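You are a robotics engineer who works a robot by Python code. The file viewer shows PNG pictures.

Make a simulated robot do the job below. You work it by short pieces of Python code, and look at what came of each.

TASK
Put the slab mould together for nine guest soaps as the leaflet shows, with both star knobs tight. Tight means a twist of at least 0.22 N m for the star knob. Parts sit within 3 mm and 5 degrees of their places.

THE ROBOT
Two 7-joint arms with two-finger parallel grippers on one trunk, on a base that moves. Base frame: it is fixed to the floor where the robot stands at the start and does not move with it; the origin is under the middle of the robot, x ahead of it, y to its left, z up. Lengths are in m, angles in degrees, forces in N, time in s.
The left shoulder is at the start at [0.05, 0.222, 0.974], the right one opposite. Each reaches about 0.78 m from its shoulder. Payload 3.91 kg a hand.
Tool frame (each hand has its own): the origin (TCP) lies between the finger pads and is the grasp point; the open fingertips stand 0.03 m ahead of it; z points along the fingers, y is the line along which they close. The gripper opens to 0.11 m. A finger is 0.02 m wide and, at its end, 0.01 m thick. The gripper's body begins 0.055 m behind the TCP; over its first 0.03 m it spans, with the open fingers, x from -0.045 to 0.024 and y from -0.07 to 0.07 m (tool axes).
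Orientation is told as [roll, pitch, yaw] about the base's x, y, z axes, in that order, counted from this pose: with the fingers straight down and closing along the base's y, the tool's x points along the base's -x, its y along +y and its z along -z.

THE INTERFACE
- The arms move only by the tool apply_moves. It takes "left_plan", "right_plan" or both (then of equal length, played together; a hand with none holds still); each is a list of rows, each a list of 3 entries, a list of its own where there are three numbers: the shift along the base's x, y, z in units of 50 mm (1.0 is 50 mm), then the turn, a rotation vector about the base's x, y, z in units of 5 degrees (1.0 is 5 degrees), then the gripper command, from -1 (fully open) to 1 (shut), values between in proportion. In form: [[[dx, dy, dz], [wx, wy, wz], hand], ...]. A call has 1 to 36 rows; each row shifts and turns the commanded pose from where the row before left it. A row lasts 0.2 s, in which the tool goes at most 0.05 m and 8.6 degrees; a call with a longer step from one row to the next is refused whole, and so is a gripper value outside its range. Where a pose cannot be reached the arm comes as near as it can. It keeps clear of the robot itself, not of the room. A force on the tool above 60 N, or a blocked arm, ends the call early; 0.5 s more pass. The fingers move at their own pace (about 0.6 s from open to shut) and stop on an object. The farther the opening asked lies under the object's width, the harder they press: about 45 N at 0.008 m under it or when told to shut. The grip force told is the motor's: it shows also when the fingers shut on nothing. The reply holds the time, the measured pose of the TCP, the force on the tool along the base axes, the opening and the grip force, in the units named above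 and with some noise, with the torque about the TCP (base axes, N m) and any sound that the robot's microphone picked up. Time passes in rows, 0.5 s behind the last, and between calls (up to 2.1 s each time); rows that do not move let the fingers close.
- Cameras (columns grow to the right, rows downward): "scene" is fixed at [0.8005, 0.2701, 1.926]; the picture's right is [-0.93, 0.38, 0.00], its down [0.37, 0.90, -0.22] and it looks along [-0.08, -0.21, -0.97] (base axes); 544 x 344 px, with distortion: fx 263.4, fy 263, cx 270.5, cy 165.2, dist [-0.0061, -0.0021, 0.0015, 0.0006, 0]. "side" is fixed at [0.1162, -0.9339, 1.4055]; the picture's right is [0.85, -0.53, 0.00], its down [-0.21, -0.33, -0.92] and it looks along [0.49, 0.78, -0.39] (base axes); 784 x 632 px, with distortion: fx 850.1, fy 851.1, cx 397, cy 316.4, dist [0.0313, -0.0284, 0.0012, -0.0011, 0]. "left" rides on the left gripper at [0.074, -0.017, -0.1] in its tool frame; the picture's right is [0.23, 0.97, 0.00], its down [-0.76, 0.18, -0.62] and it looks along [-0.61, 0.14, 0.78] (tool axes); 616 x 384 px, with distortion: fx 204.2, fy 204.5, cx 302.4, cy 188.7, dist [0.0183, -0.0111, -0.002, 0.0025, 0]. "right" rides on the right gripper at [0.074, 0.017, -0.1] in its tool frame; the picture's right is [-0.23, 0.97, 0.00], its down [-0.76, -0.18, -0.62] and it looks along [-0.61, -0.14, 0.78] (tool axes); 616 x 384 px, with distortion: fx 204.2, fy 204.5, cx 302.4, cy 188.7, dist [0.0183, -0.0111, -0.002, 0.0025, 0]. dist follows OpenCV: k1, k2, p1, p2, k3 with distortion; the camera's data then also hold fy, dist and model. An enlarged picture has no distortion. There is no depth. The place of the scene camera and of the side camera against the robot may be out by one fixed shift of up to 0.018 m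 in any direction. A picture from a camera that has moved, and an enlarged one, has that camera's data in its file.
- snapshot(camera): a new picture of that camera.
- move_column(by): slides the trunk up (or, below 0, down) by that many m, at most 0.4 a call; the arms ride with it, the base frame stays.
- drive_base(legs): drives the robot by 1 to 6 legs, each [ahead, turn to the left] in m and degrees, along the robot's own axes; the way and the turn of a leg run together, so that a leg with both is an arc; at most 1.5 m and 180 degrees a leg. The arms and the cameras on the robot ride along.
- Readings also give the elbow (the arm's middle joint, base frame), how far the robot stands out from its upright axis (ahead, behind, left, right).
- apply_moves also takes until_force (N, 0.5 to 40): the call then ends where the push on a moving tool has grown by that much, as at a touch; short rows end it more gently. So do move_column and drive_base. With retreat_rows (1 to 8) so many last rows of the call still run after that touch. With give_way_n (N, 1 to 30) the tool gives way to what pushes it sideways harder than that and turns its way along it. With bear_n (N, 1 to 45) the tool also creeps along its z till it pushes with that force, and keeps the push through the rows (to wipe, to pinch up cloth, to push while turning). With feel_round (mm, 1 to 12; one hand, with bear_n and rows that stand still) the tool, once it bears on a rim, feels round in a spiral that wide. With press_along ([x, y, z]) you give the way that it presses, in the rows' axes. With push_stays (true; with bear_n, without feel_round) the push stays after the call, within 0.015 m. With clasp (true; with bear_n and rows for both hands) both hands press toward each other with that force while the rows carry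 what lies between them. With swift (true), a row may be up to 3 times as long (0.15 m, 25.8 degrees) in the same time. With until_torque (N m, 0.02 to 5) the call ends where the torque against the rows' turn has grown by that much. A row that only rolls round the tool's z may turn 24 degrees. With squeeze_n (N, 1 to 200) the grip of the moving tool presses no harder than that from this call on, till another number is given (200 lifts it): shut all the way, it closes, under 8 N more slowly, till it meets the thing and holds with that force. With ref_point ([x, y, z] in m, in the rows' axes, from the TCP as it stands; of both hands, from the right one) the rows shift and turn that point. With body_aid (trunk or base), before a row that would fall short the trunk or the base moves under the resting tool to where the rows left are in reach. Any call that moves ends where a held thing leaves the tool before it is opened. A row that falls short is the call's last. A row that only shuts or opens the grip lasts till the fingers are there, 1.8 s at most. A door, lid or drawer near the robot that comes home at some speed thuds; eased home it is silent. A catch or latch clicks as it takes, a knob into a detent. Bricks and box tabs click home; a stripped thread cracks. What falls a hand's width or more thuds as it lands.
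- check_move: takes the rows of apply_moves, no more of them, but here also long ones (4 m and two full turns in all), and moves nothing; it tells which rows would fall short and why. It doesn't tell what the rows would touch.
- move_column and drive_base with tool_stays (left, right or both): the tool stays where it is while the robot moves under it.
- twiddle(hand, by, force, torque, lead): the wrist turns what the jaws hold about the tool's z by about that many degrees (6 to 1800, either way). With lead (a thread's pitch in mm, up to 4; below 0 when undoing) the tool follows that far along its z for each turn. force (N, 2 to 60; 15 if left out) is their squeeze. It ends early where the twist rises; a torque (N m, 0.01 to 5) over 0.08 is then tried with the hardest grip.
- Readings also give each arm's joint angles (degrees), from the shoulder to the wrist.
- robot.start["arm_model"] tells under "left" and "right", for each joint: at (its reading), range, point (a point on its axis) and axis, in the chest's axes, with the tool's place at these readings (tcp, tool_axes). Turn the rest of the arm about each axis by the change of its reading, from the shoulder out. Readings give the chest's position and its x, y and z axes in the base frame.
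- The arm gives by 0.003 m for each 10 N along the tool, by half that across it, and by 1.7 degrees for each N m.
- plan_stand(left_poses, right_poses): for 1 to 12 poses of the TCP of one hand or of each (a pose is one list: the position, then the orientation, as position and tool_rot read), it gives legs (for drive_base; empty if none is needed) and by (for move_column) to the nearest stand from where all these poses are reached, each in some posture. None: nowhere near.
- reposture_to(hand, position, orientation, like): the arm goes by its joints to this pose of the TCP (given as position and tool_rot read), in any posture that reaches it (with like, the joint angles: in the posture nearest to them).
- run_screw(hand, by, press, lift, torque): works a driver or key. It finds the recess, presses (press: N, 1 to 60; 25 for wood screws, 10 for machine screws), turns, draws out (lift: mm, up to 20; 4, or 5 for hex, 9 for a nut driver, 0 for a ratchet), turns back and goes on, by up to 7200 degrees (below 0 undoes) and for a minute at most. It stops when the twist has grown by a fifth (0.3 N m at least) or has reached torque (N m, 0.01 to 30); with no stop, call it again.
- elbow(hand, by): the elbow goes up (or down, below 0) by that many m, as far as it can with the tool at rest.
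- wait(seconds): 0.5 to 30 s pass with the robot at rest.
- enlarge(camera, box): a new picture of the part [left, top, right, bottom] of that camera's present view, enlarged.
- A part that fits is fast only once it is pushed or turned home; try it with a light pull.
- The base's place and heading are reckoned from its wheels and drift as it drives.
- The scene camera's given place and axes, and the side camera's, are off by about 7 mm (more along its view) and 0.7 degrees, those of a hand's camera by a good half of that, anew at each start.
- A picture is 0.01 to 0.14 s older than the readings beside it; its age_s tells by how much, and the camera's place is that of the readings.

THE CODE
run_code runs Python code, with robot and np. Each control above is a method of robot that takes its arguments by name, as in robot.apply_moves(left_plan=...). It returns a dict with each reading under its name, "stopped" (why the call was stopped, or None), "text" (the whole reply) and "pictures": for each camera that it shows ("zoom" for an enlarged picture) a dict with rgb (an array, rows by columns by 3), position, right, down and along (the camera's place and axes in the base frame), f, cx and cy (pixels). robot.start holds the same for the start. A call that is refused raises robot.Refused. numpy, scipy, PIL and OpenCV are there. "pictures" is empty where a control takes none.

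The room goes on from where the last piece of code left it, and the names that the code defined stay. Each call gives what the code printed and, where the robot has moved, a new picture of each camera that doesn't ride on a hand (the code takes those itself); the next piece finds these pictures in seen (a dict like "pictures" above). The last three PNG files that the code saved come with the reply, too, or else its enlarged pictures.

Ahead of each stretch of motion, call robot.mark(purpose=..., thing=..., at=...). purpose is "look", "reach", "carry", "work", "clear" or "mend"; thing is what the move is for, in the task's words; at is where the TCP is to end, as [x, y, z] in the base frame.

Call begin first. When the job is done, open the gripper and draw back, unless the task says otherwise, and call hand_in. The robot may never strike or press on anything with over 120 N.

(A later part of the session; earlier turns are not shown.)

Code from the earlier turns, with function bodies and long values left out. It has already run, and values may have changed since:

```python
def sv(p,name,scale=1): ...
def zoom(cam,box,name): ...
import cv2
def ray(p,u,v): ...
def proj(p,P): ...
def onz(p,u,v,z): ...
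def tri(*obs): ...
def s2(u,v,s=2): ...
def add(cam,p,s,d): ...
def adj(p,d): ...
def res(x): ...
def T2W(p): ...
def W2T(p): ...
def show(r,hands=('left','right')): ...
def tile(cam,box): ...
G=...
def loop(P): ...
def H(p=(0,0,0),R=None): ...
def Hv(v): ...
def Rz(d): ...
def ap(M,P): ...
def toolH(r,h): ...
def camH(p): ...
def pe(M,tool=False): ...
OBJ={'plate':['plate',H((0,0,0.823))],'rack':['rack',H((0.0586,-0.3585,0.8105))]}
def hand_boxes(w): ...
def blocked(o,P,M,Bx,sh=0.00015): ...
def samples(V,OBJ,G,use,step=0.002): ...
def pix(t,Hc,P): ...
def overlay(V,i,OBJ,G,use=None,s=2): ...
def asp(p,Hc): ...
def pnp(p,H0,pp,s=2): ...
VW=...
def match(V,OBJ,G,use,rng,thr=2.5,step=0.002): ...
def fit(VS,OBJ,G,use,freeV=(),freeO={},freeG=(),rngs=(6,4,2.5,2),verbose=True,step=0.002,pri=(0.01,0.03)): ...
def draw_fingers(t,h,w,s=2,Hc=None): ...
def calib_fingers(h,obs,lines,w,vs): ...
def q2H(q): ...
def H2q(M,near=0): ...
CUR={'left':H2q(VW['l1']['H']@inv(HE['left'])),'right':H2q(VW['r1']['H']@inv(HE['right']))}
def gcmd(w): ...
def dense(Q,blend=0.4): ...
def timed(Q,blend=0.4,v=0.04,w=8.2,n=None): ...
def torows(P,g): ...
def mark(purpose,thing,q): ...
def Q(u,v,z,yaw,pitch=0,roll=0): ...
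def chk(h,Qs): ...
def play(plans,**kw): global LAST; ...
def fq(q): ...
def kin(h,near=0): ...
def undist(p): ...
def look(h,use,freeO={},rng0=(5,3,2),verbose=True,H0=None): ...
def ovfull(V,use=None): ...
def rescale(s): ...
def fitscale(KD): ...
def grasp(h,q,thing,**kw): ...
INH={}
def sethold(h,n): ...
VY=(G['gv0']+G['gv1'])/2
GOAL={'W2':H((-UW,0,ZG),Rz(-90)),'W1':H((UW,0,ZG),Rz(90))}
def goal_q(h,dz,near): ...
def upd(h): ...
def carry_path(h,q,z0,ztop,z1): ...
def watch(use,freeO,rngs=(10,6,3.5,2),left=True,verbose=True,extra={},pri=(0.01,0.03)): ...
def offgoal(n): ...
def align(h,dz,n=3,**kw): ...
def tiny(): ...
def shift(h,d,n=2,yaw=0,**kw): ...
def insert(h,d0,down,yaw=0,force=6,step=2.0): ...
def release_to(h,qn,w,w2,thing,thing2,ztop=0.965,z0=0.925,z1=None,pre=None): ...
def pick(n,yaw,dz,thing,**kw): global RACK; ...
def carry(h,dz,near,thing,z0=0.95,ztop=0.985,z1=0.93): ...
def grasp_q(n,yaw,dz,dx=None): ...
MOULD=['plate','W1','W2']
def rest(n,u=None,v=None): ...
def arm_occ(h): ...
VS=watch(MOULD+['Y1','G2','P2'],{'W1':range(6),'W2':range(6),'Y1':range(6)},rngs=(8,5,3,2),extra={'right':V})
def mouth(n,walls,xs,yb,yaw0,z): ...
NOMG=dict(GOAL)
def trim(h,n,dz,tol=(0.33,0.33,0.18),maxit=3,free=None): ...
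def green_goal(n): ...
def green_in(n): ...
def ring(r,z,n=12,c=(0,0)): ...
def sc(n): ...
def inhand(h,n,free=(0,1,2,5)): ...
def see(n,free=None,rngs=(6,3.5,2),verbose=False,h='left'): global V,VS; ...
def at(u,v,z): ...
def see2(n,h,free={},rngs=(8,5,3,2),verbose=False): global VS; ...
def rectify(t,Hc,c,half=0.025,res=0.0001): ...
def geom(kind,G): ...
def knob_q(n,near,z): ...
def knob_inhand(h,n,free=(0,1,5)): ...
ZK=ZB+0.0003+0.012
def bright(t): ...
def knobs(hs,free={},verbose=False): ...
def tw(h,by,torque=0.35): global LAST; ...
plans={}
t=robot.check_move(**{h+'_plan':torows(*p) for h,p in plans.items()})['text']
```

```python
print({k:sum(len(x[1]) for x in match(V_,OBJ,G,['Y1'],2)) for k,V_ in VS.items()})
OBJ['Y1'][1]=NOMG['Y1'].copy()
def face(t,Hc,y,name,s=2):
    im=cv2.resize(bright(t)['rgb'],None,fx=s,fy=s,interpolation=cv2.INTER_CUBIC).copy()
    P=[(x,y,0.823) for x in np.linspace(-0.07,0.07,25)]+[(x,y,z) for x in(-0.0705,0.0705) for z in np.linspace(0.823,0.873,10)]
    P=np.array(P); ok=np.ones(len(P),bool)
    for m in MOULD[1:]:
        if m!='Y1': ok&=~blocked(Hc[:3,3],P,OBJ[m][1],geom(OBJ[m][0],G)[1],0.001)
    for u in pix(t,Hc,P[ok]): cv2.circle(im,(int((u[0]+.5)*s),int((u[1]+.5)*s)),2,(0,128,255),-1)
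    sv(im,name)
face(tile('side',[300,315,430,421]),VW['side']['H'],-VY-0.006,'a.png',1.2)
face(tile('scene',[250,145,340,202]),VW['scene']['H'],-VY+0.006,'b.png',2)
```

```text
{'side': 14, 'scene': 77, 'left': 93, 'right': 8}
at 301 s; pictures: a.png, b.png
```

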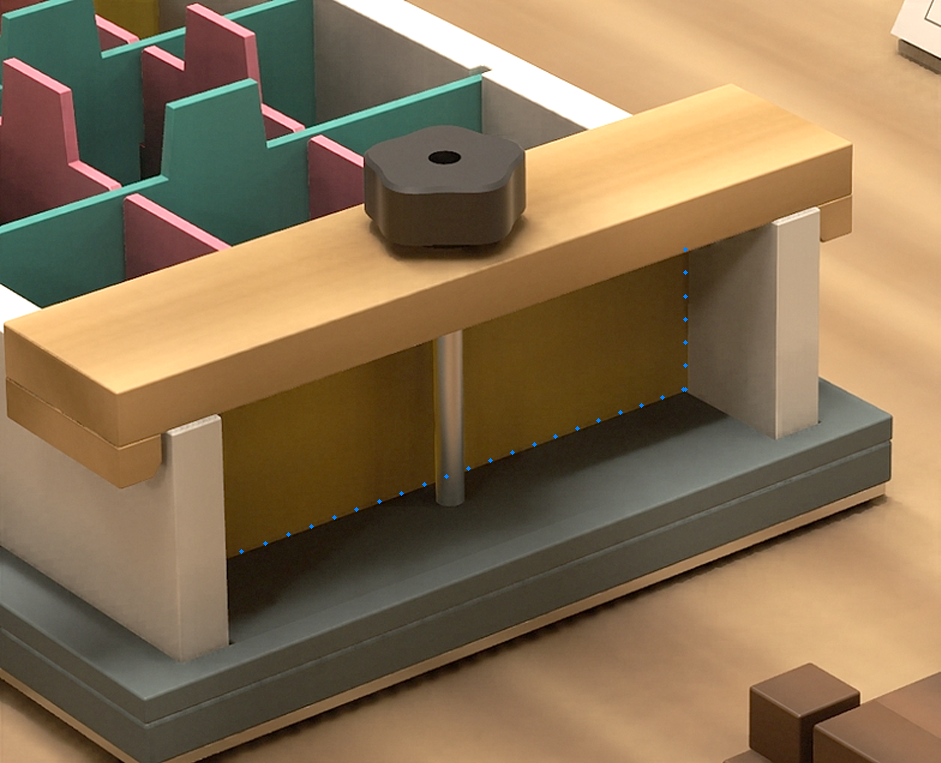

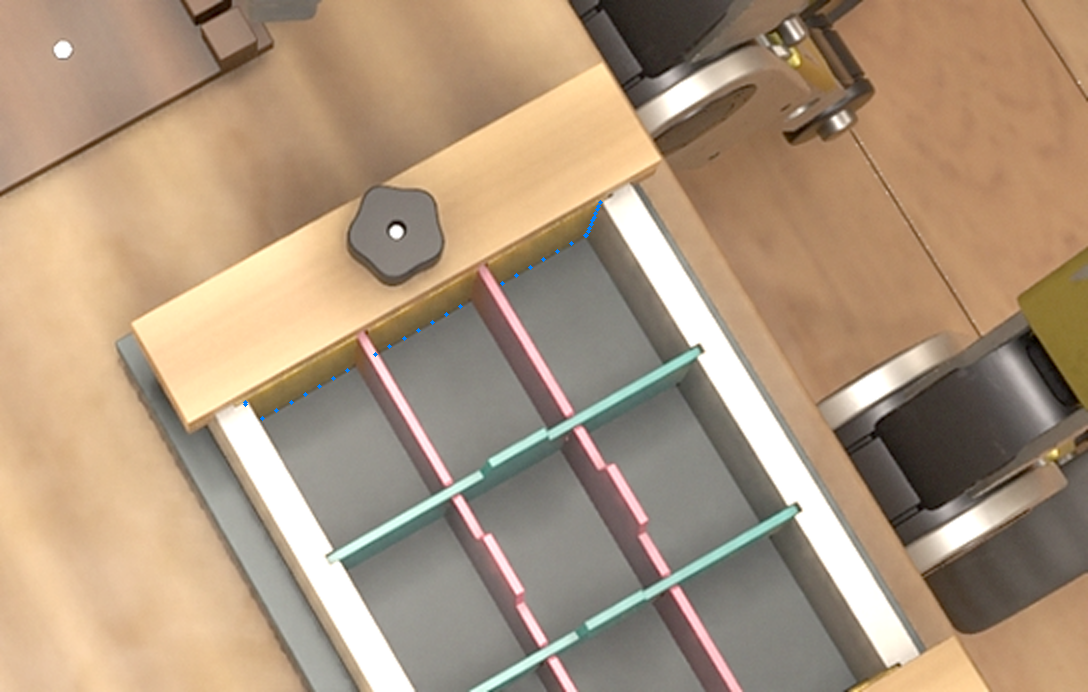

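Request:
hand_in()

```text
Handed in.
```

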